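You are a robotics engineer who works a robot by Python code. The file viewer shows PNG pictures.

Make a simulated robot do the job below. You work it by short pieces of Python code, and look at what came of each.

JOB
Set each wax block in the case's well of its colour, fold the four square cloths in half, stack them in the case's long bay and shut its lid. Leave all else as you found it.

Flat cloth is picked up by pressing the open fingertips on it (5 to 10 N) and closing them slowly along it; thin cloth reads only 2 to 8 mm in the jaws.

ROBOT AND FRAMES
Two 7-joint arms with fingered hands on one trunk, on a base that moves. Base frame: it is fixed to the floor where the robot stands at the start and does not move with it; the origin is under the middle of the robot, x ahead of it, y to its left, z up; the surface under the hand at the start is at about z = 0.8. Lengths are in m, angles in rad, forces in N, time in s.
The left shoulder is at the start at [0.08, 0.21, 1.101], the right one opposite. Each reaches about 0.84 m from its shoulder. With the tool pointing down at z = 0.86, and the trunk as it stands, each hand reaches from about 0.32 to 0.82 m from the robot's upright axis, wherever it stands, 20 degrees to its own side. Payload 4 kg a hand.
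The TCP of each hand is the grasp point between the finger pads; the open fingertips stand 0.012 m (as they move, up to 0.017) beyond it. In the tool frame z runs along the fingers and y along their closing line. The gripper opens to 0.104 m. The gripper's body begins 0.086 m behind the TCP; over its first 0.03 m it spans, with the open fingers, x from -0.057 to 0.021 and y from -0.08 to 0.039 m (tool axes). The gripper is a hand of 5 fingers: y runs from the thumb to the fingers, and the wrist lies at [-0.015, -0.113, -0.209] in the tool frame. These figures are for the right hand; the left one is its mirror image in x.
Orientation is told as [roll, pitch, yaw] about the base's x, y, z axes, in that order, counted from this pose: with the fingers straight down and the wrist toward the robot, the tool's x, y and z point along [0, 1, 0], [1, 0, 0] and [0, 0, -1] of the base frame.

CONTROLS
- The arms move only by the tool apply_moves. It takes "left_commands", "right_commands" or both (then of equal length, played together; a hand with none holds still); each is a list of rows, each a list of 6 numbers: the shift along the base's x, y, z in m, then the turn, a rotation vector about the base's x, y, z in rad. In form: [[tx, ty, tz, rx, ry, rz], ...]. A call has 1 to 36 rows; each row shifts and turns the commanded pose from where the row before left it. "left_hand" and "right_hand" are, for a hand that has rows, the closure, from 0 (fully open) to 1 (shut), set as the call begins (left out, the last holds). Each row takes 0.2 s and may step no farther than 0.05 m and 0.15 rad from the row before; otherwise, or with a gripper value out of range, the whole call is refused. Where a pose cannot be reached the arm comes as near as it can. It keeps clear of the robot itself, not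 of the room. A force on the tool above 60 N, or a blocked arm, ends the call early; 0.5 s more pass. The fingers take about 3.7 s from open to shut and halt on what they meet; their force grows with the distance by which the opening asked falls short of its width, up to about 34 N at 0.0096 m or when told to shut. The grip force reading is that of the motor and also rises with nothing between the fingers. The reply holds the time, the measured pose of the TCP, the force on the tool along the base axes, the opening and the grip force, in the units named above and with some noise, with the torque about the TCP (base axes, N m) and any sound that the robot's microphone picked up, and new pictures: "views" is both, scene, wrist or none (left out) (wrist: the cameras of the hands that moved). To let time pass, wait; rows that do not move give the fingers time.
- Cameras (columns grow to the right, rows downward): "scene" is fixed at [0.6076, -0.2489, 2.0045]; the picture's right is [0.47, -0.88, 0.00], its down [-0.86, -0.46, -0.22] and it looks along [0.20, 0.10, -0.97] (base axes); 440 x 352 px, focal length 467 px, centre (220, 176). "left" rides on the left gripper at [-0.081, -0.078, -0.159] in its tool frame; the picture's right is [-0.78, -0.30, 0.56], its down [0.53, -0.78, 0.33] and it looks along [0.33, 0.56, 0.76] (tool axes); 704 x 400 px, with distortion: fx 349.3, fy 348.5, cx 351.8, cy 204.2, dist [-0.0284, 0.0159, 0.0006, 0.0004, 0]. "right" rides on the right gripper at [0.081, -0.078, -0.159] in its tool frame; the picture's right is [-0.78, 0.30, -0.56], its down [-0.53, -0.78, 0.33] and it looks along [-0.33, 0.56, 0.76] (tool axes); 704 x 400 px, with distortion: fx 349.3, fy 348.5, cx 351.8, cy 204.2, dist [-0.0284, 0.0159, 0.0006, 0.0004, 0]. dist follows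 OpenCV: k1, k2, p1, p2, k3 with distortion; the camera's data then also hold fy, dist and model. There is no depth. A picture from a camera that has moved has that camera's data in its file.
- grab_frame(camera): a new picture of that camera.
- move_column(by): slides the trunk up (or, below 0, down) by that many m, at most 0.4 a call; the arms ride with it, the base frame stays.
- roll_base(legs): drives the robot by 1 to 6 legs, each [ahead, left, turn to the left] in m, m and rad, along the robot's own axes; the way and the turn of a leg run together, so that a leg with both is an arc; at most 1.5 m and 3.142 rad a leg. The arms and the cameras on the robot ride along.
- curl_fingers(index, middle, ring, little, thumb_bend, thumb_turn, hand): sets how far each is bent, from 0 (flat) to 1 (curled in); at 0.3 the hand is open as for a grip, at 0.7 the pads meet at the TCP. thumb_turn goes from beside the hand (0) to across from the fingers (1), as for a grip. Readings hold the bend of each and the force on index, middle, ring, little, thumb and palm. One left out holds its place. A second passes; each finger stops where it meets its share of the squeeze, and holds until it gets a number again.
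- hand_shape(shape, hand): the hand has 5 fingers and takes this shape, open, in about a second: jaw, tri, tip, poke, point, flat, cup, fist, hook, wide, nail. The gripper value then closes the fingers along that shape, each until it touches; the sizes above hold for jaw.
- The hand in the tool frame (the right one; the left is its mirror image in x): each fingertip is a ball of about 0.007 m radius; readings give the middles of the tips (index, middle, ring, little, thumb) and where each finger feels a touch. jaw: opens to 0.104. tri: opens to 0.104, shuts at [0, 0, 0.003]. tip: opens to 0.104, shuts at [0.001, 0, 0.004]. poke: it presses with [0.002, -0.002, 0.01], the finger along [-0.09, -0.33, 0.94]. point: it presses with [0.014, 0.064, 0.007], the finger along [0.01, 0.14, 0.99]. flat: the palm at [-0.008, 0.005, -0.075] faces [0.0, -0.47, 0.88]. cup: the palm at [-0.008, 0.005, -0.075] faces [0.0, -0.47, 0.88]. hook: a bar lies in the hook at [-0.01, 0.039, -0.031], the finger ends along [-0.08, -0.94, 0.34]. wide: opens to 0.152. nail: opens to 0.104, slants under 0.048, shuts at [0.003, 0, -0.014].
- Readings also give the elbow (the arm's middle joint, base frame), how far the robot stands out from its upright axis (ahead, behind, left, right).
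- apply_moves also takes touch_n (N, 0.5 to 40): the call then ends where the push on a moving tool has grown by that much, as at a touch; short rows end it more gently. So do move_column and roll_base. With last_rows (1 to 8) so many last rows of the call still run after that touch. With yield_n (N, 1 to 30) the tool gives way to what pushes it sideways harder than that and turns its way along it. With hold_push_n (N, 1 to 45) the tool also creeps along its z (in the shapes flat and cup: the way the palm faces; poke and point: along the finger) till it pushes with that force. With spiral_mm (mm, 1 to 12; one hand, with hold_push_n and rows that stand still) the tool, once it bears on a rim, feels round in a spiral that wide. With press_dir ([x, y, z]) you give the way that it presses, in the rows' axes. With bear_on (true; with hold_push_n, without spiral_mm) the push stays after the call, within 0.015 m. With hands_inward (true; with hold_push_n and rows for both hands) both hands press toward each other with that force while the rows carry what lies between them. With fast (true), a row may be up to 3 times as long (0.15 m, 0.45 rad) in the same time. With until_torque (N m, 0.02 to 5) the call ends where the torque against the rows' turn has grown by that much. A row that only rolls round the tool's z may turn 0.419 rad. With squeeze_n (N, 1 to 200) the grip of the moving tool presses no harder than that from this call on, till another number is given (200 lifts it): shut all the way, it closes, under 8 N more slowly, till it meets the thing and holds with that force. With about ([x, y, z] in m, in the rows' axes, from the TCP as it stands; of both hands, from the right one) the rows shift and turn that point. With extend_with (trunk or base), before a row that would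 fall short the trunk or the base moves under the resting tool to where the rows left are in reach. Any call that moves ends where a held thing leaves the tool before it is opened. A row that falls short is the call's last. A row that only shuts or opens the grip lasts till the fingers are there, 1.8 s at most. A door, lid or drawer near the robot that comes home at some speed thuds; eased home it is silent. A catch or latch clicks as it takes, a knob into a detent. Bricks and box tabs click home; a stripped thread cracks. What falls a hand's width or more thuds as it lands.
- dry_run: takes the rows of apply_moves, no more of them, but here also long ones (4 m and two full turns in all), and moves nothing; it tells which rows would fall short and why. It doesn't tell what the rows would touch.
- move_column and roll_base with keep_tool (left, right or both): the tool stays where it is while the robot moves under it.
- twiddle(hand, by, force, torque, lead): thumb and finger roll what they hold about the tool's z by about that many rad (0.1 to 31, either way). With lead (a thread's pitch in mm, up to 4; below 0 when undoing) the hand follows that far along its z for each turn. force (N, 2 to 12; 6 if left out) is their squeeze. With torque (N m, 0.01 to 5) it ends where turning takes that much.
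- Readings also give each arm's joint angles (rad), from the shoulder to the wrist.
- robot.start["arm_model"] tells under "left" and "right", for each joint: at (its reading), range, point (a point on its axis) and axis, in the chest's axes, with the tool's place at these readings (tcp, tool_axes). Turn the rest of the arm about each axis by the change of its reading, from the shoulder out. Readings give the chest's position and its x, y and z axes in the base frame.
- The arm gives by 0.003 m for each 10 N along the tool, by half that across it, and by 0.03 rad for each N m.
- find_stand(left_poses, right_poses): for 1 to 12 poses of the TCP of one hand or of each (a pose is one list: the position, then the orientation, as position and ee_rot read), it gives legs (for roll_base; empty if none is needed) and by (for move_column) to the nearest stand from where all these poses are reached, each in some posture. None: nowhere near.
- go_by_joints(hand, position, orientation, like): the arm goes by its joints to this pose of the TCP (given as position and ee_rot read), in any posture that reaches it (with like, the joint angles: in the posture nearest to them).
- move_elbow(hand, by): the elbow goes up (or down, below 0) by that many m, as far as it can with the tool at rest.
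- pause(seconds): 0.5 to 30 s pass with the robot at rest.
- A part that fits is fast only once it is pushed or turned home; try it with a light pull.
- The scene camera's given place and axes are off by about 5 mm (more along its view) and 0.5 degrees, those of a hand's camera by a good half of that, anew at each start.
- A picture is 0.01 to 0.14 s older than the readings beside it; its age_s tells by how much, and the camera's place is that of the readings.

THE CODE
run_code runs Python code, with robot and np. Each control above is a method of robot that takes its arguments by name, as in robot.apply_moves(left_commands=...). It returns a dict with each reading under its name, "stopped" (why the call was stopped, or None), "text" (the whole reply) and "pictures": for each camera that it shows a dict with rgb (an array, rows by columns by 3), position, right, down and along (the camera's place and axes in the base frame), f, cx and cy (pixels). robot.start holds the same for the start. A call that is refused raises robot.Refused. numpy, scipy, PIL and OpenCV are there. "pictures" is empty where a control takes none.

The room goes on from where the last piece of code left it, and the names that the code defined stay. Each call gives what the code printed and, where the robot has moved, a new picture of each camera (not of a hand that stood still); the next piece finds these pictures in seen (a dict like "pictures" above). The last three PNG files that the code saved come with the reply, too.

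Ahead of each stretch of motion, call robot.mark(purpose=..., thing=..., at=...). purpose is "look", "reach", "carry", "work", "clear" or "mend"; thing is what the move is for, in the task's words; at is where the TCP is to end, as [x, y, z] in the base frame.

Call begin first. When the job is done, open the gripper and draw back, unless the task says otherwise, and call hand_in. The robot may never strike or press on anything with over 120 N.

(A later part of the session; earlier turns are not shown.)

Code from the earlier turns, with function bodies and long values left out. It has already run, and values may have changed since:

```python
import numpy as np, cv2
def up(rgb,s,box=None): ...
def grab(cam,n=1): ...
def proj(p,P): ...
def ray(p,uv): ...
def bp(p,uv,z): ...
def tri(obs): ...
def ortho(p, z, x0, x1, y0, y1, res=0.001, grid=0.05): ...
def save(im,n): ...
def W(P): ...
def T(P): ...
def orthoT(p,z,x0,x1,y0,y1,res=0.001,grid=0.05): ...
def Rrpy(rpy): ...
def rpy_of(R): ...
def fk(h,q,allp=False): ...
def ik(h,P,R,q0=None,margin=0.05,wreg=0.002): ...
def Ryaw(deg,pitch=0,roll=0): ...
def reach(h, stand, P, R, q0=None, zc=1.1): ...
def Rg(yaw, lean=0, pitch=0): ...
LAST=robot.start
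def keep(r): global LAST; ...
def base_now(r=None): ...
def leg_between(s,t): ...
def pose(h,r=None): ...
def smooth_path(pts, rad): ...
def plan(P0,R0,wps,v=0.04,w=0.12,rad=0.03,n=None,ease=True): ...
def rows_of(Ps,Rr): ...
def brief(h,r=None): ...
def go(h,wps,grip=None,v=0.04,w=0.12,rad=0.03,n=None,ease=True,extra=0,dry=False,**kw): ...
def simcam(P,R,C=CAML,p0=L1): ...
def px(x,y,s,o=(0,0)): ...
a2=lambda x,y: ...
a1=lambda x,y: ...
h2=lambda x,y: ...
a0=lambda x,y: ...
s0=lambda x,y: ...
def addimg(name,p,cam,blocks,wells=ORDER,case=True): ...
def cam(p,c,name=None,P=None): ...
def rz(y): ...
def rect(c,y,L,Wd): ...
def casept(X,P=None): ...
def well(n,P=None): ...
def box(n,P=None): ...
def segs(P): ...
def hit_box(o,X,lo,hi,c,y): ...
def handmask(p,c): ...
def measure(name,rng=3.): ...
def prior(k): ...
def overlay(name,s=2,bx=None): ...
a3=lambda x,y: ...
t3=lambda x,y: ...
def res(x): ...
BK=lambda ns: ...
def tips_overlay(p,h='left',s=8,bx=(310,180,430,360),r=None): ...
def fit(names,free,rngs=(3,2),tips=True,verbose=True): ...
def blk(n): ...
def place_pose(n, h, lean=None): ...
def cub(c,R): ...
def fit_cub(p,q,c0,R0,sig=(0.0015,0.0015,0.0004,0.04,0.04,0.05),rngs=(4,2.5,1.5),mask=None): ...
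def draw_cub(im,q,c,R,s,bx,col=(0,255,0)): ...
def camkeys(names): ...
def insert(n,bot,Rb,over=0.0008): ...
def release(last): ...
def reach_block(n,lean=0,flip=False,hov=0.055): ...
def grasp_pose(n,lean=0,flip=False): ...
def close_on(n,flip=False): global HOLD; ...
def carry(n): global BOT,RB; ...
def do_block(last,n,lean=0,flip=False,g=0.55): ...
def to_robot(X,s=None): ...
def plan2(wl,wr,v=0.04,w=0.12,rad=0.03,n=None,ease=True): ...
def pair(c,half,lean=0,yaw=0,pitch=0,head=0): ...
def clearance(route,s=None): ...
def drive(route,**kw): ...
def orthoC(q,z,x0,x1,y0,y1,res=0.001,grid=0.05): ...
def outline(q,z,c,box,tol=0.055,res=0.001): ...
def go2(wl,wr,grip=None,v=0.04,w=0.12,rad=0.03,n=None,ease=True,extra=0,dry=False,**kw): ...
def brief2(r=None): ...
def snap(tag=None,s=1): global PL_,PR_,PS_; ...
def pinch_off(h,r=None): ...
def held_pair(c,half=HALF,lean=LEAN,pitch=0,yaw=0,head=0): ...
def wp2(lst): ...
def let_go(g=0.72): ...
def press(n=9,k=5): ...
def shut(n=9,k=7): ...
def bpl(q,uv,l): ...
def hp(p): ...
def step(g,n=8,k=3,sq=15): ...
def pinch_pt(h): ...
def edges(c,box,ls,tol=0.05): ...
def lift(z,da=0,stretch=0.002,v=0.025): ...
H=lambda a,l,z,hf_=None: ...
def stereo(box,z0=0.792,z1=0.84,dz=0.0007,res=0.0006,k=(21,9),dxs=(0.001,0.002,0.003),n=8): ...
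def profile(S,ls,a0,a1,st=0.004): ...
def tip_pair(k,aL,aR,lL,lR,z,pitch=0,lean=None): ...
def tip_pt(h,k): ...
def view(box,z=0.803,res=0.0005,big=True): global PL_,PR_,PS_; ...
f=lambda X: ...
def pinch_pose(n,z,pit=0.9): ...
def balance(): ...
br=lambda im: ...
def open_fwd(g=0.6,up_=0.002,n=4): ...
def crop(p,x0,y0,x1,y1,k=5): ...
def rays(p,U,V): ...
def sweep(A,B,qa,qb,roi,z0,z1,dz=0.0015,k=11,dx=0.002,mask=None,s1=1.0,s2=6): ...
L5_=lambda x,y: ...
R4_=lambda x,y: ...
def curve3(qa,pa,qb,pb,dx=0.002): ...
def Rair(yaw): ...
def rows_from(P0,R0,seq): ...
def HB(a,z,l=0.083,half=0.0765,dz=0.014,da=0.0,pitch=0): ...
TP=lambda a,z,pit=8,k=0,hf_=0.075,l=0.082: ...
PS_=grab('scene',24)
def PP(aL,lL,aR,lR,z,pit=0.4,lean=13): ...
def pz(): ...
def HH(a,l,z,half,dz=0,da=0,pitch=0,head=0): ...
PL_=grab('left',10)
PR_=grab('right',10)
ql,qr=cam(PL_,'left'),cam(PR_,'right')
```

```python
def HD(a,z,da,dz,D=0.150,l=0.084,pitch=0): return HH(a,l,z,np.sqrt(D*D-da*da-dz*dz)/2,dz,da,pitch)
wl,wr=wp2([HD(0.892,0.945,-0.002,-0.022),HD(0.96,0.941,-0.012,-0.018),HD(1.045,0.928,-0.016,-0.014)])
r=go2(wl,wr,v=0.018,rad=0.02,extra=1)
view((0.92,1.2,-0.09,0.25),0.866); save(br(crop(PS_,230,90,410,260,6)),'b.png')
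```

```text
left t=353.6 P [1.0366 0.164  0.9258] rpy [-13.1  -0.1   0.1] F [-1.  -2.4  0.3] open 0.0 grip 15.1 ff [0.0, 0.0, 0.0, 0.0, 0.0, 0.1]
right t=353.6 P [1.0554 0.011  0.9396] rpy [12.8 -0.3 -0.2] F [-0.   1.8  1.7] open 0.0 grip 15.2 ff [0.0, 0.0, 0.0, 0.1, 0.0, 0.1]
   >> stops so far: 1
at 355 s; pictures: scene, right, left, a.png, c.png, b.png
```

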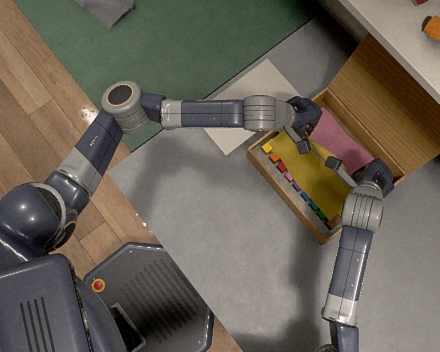

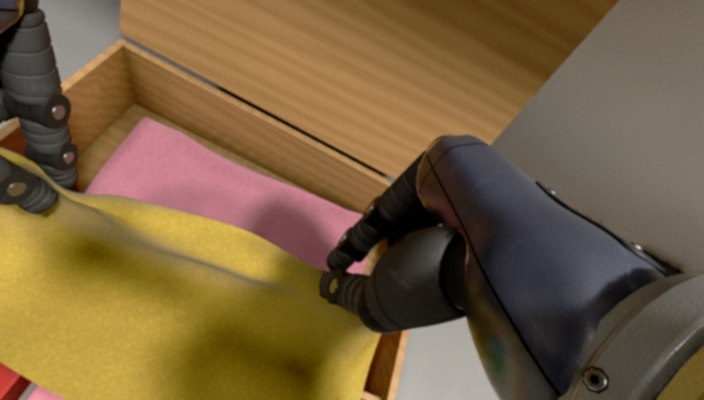

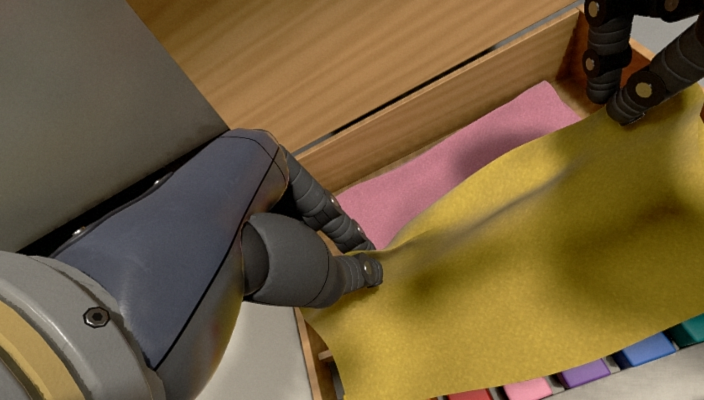

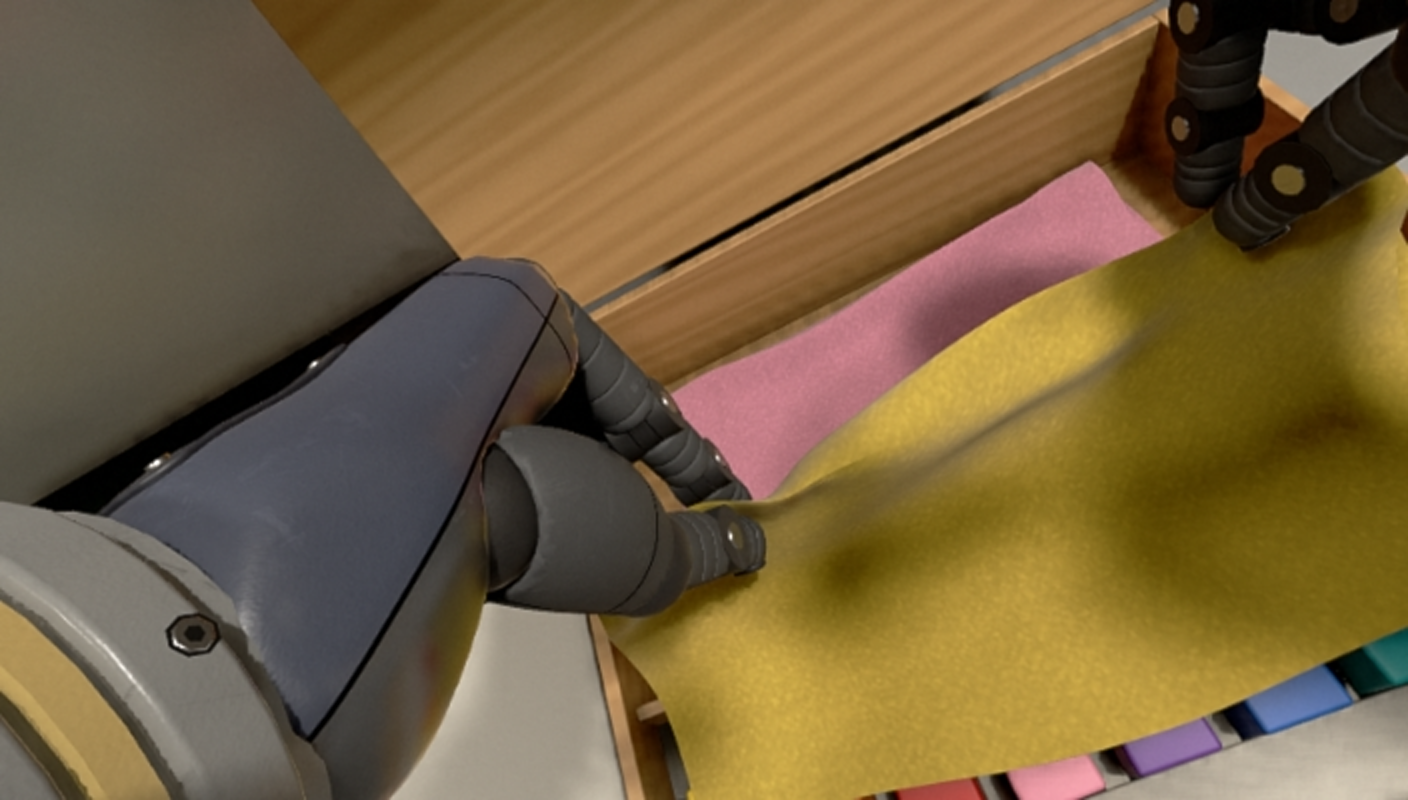

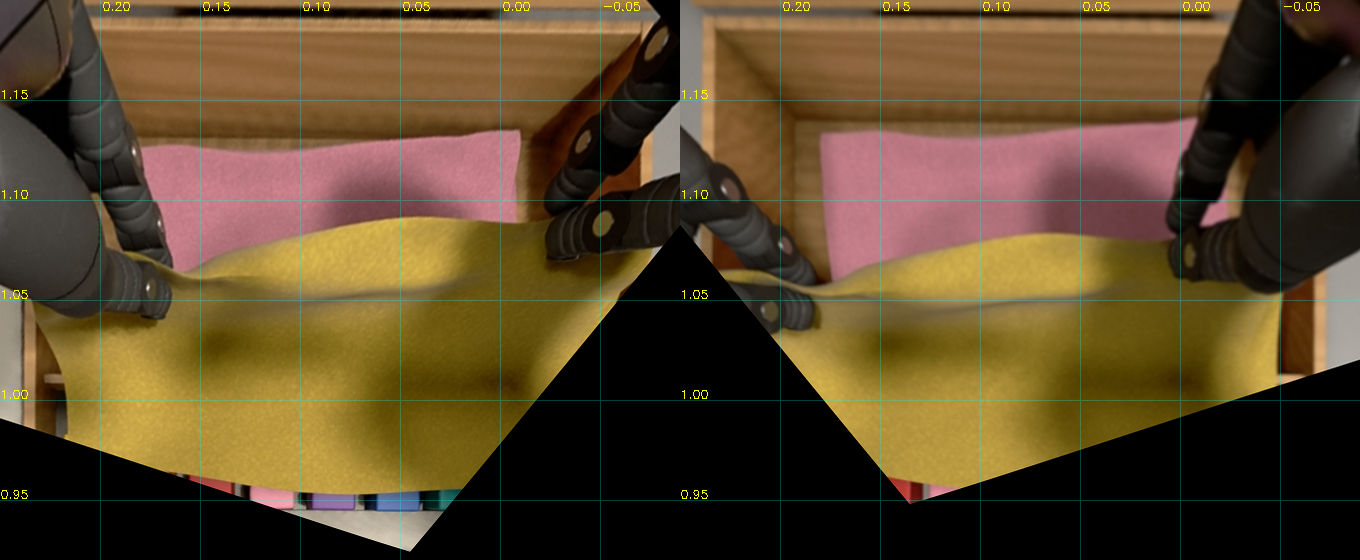

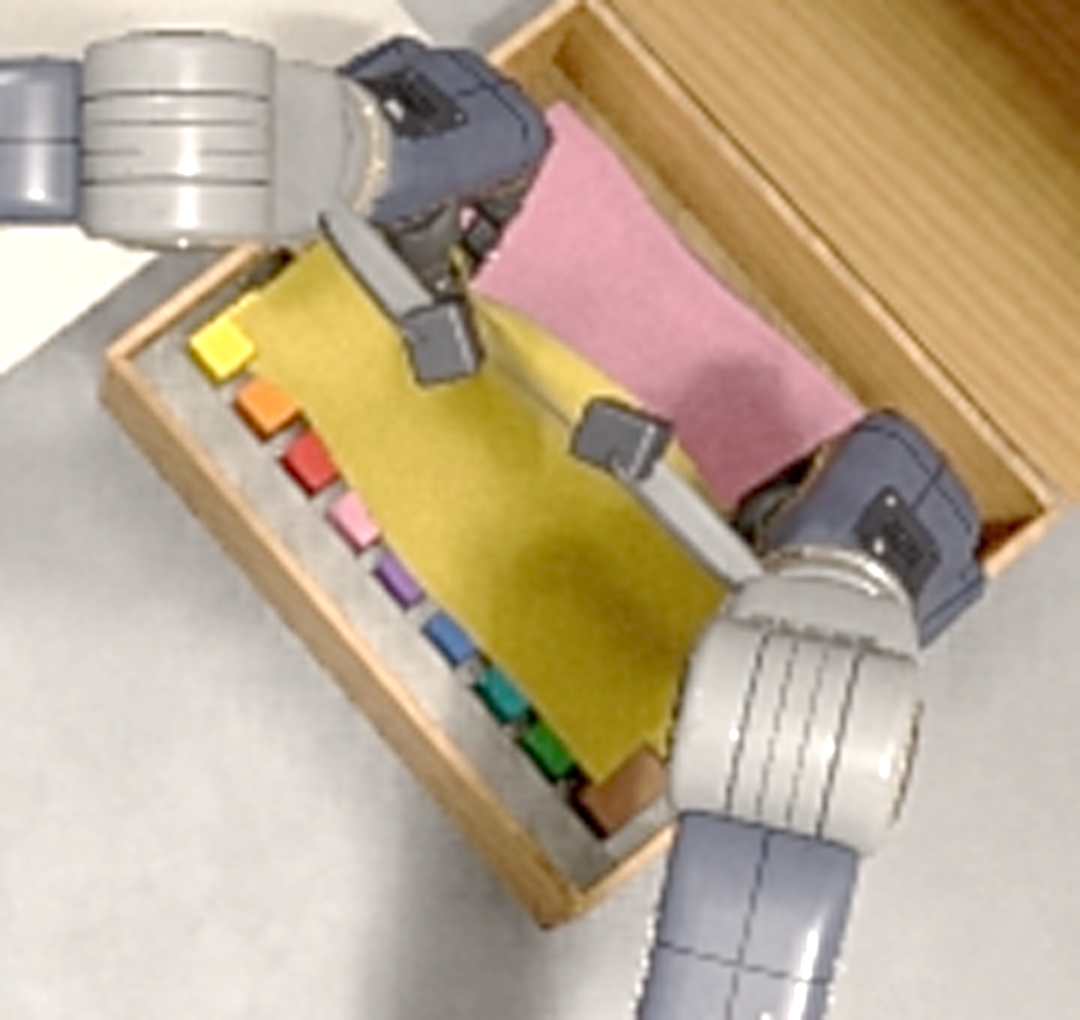

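```python
PS_=grab('scene',24); qs=cam(PS_,'scene')
save(br(ortho(qs,0.87,0.92,1.12,-0.09,0.25,0.0003)),'a.png')
PL_=grab('left',10); PR_=grab('right',10)
save(br(np.hstack([crop(PL_,290,300,390,400,6),crop(PR_,310,300,410,400,6)])),'b.png')
```

```text
at 360 s; pictures: a.png, b.png
```

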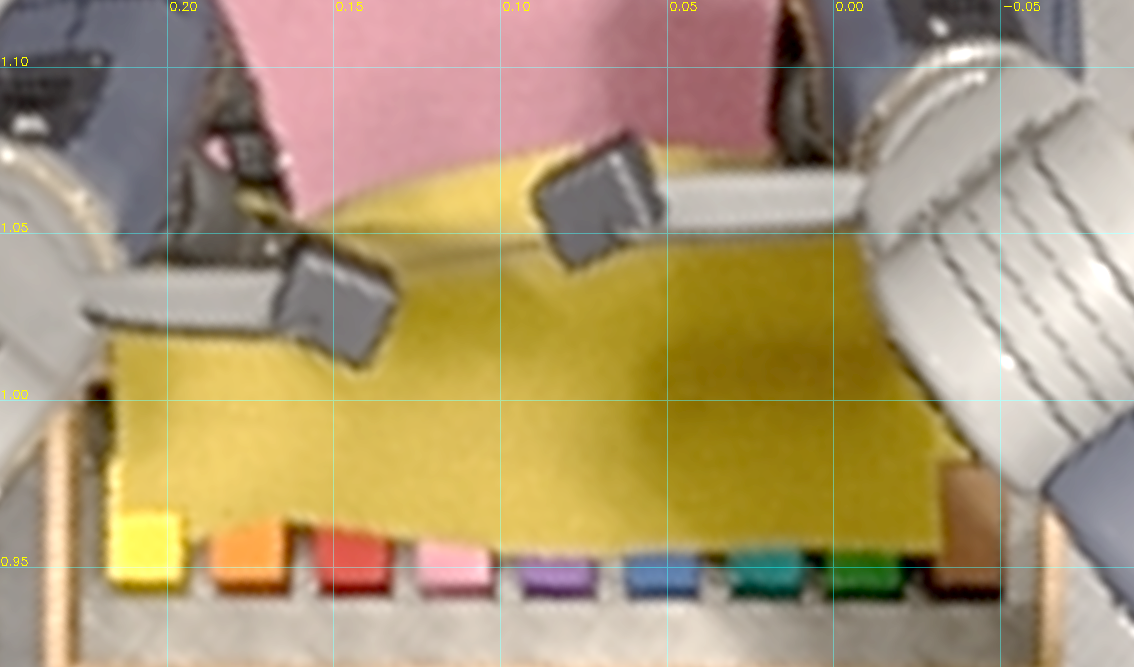

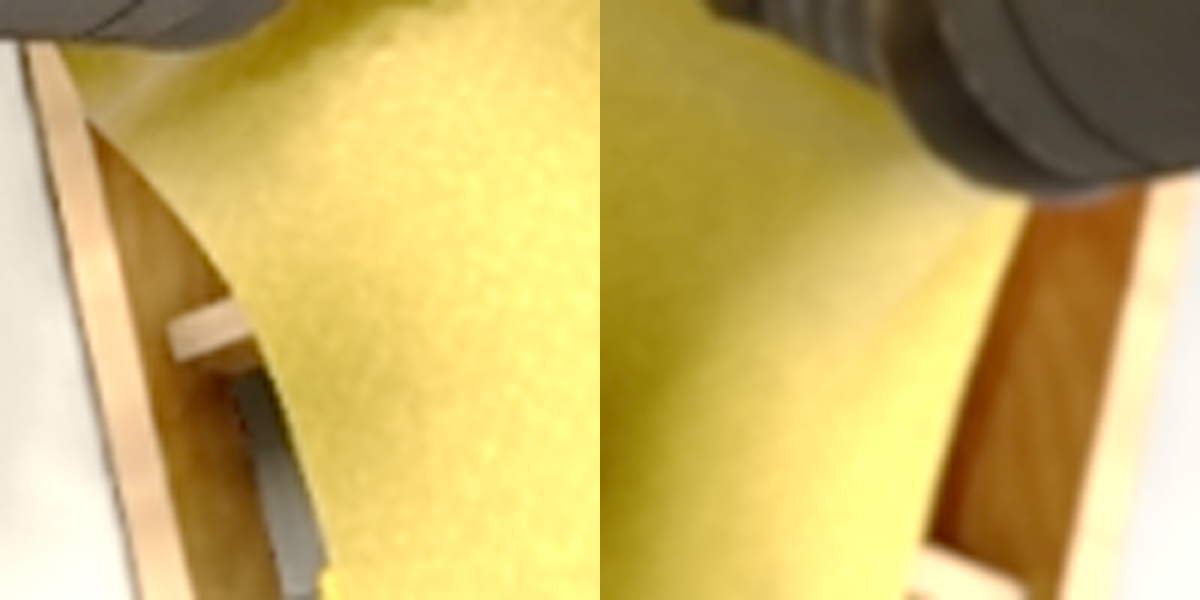

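```python
wl,wr=wp2([HD(1.068,0.88,-0.016,-0.010),HD(1.082,0.834,-0.018,-0.004,pitch=-4),HD(1.128,0.826,-0.019,-0.001,pitch=-15)])
print(wr[-1][0]); go2(wl,wr,v=0.012,rad=0.015,dry=True)
r=go2(wl,wr,v=0.012,rad=0.015,extra=2)
view((0.98,1.2,-0.09,0.25),0.812); save(br(crop(PS_,250,90,410,250,6)),'b.png')
```

```text
[1.1403 0.0073 0.8308]
14 ['every row is in reach']
left t=362.8 P [1.1177 0.1605 0.8292] rpy [-13.7 -14.8   3.2] F [-0.7 -2.6  1.6] open 0.0 grip 14.4 ff [0.1, 0.0, 0.0, 0.1, 0.0, 0.1]
right t=362.8 P [1.14   0.0074 0.8305] rpy [ 13.3 -14.5  -3.1] F [1.7 0.4 1.4] open 0.0 grip 15.0 ff [0.0, 0.0, 0.0, 0.0, 0.1, 0.0]
   >> stops so far: 1
at 363 s; pictures: scene, right, left, a.png, c.png, b.png
```

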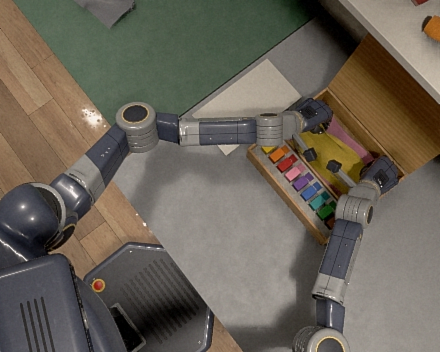

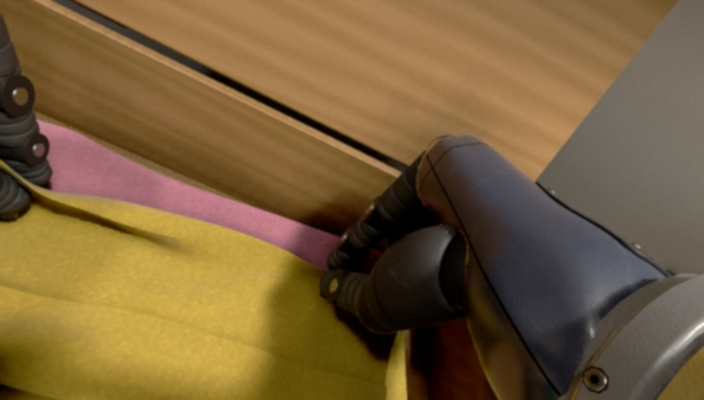

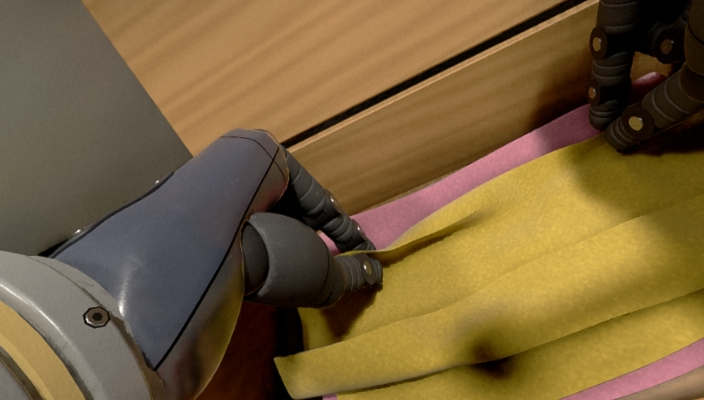

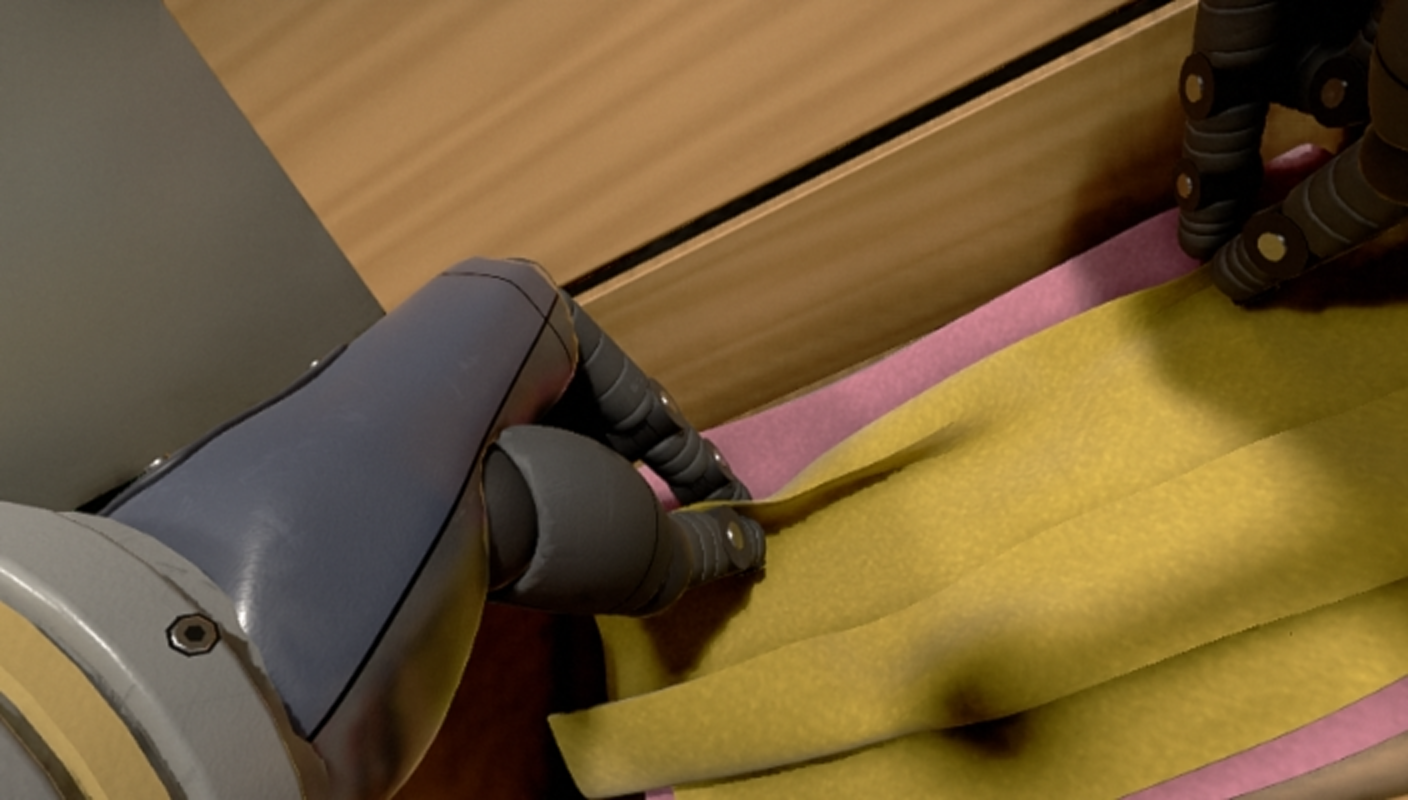

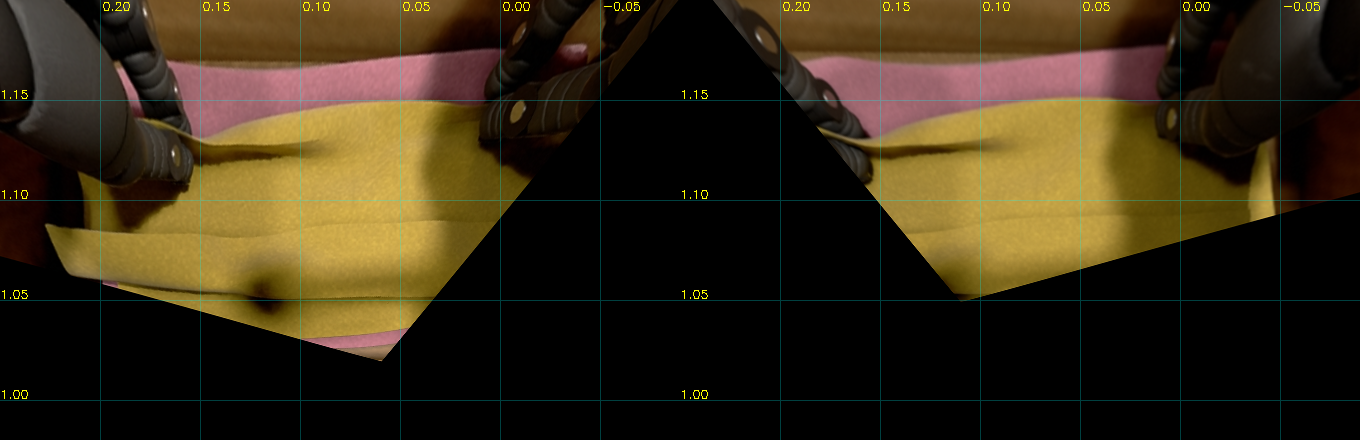

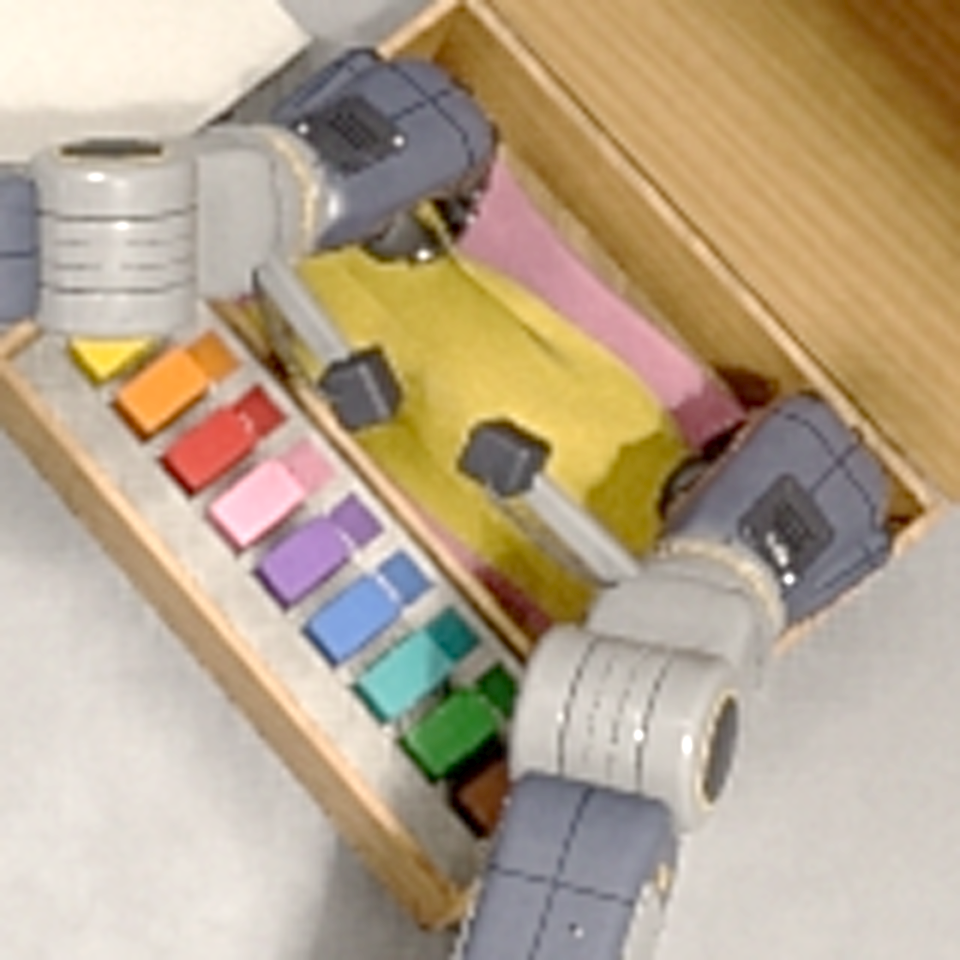

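```python
robot.mark(purpose="mend",thing="yellow cloth (flipped edge)",at=W(np.array([1.055,0.16,0.915])).tolist())
wl,wr=wp2([HD(1.105,0.865,-0.016,-0.008,pitch=-6),HD(1.06,0.918,-0.008,-0.016)])
r=go2(wl,wr,v=0.014,rad=0.02,extra=2)
view((0.98,1.2,-0.09,0.25),0.812); save(br(up(PR_['rgb'],2)),'b.png')
```

```text
left t=365.5 P [1.0576 0.1604 0.9145] rpy [-12.7   0.3   0. ] F [ 1.5 -1.2  2.5] open 0.0 grip 14.7 ff [0.1, 0.1, 0.0, 0.1, 0.0, 0.0]
right t=365.5 P [1.0677 0.0078 0.9294] rpy [13.2  0.1 -0.2] F [3.4 3.1 0.4] open 0.0 grip 14.9 ff [0.0, 0.0, 0.0, 0.0, 0.1, 0.0]
   >> stops so far: 1
at 366 s; pictures: scene, right, left, a.png, c.png, b.png
```

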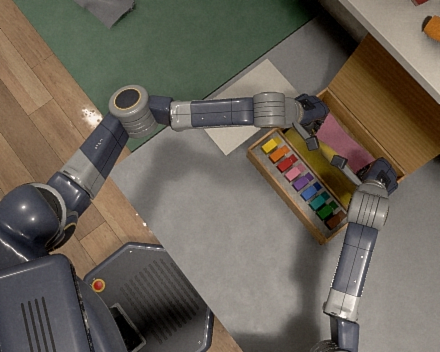

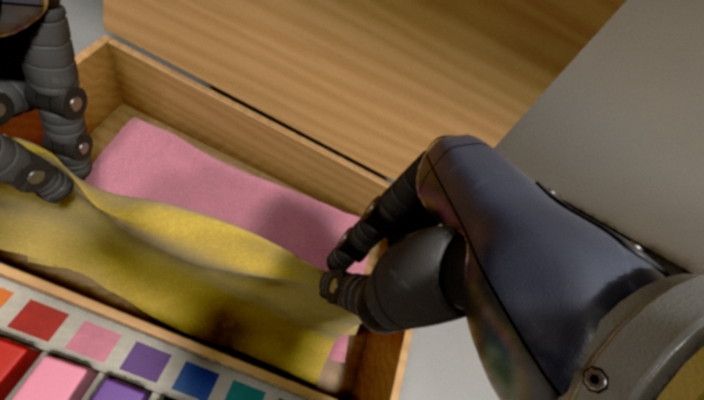

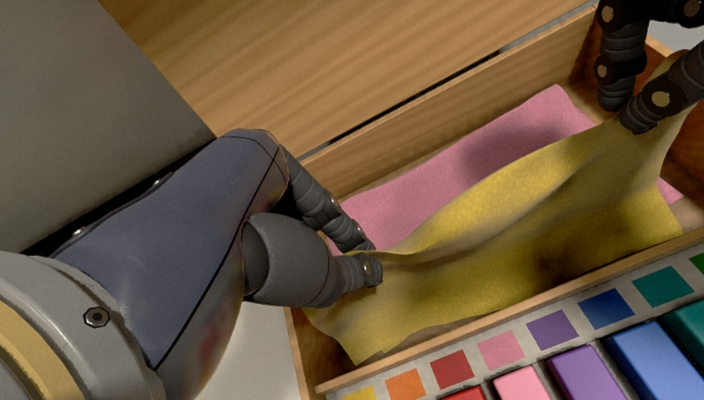

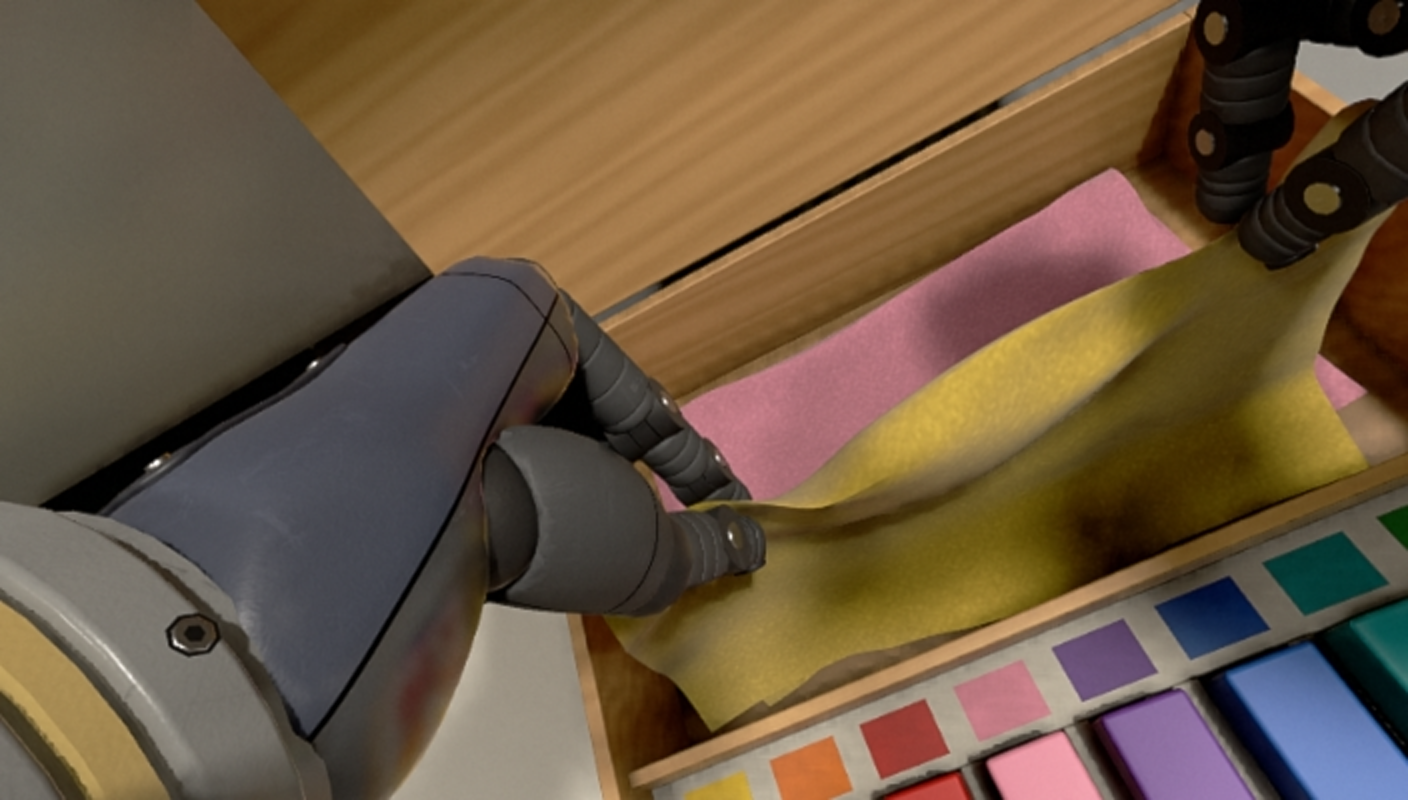

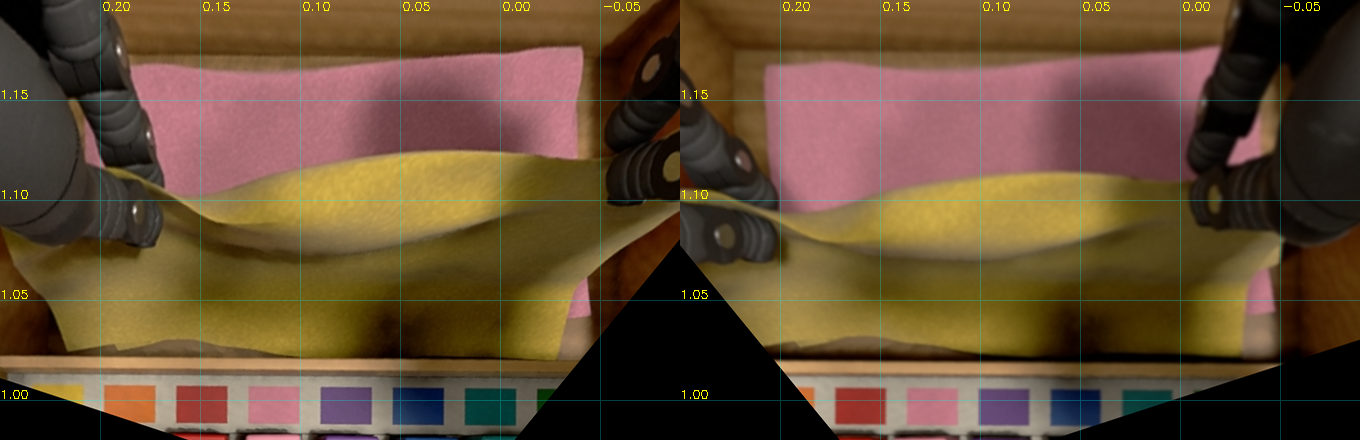

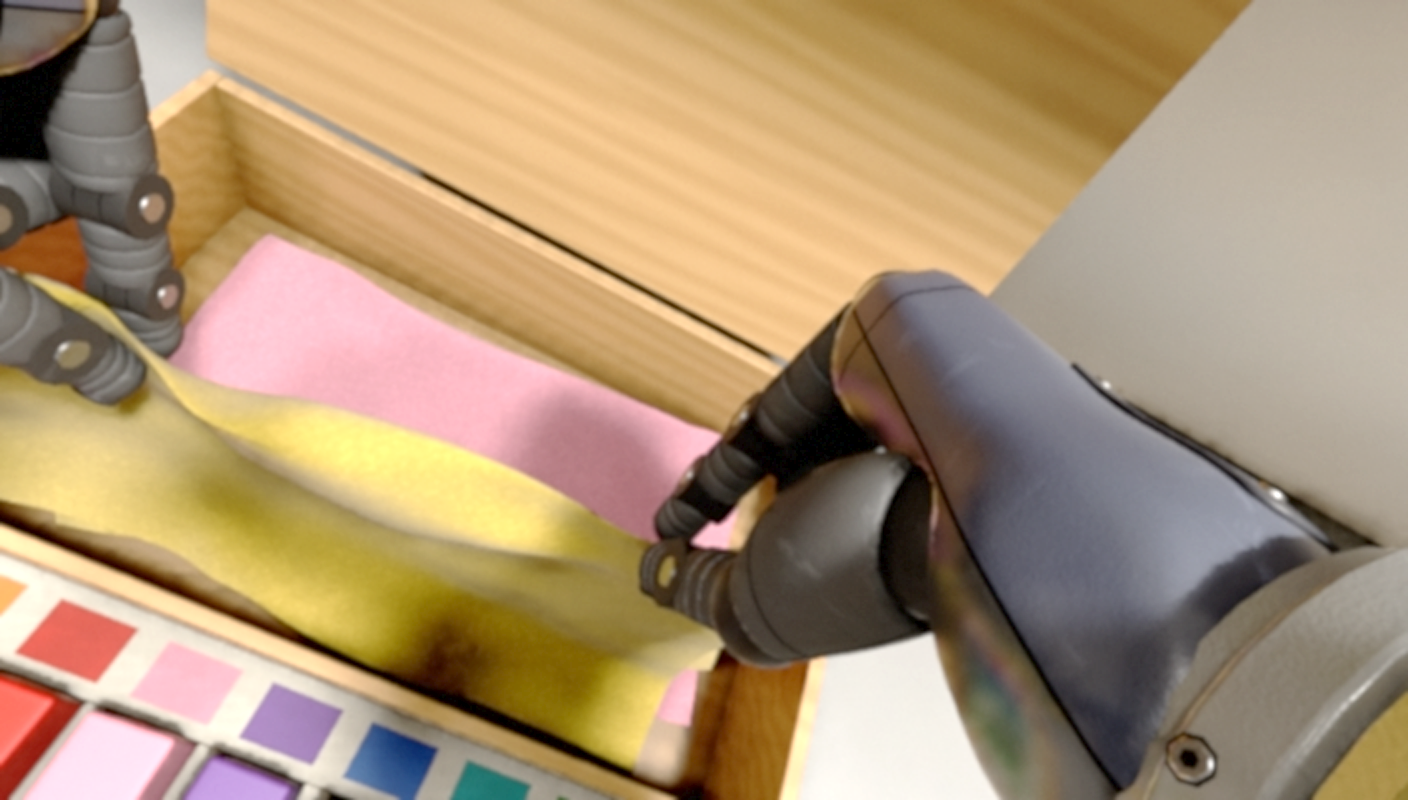

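```python
PL_=grab('left',12); PR_=grab('right',12); ql,qr=cam(PL_,'left'),cam(PR_,'right')
A=br(crop(PL_,614,80,704,240,6)); B=br(crop(PR_,290,240,400,400,6))
d_=ray(qr,(356,335)); o=np.array(qr['position'])
for z in (0.81,0.82,0.83,0.84,0.85,0.86,0.88):
    X=o+d_*(z-o[2])/d_[2]; u=proj(ql,X); print(z,np.round(X,3),np.round(u,1)); cv2.circle(A,(int((u[0]-614)*6),int((u[1]-80)*6)),3,(0,0,255),-1)
save(np.hstack([A,B]),'a.png')
```

```text
0.81 [ 1.069 -0.051  0.81 ] [660.7 165.2]
0.82 [ 1.066 -0.048  0.82 ] [663.9 162.6]
0.83 [ 1.064 -0.044  0.83 ] [667.3 159.8]
0.84 [ 1.061 -0.041  0.84 ] [671.1 156.8]
0.85 [ 1.059 -0.037  0.85 ] [675.1 153.5]
0.86 [ 1.056 -0.034  0.86 ] [679.5 150. ]
0.88 [ 1.051 -0.027  0.88 ] [689.7 141.8]
at 367 s; pictures: a.png
```

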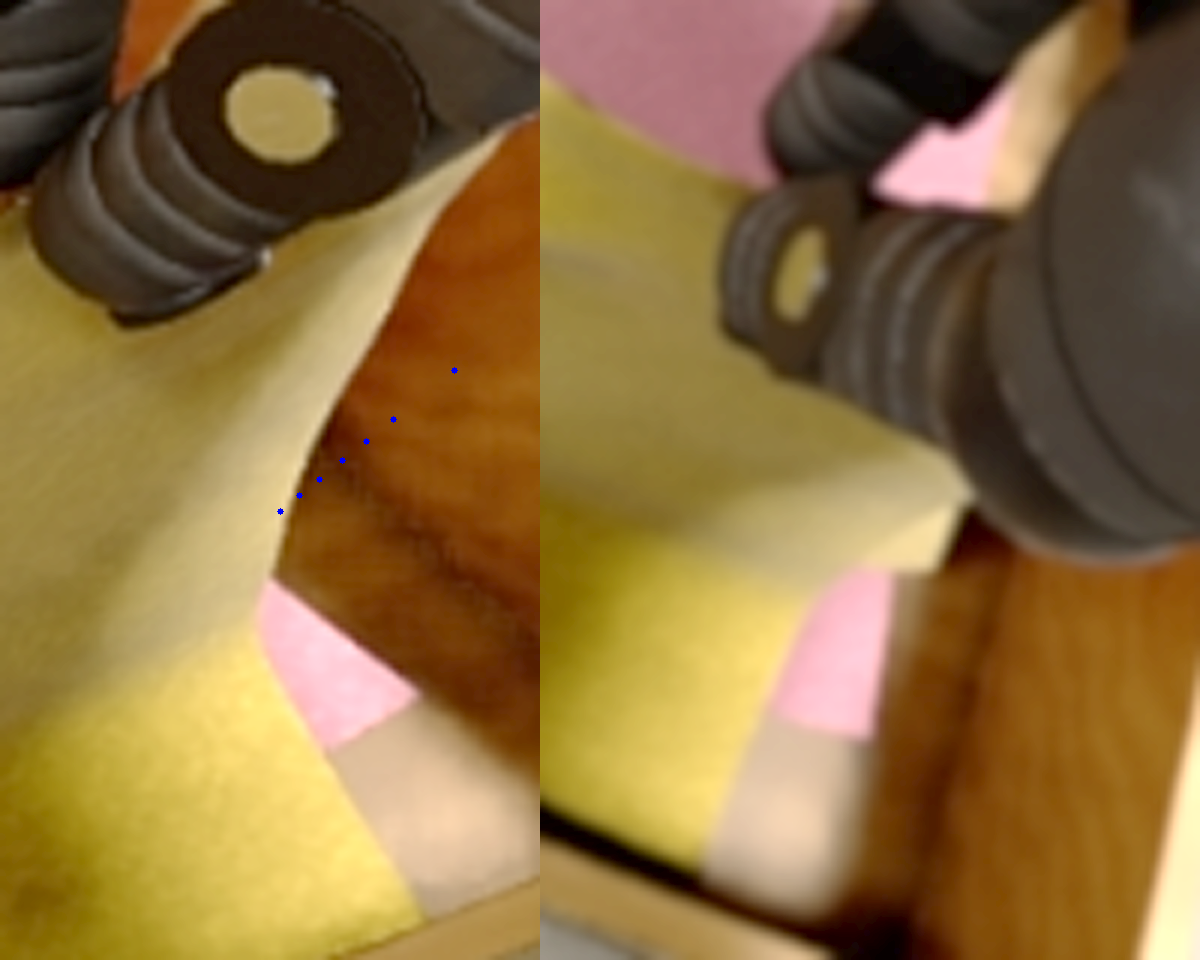

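```python
wl,wr=wp2([HD(1.056,0.948,-0.004,-0.018),HD(1.028,0.950,0.0,-0.018),HD(1.03,0.927,0.0,-0.017),HD(1.042,0.911,-0.002,-0.016)])
r=go2(wl,wr,v=0.009,rad=0.01,extra=2)
view((0.98,1.2,-0.09,0.25),0.812); save(br(up(PR_['rgb'],2)),'b.png')
```

```text
left t=369.8 P [1.0418 0.1603 0.9066] rpy [-13.   0.   0.] F [ 0.4 -2.2  0.5] open 0.0 grip 14.8 ff [0.0, 0.0, 0.0, 0.0, 0.0, 0.0]
right t=369.8 P [1.0474 0.0074 0.9229] rpy [13.   0.   0.1] F [1.3 0.  1.7] open 0.0 grip 14.3 ff [0.1, 0.0, 0.1, 0.0, 0.0, 0.0]
   >> stops so far: 1
at 370 s; pictures: scene, right, left, a.png, c.png, b.png
```

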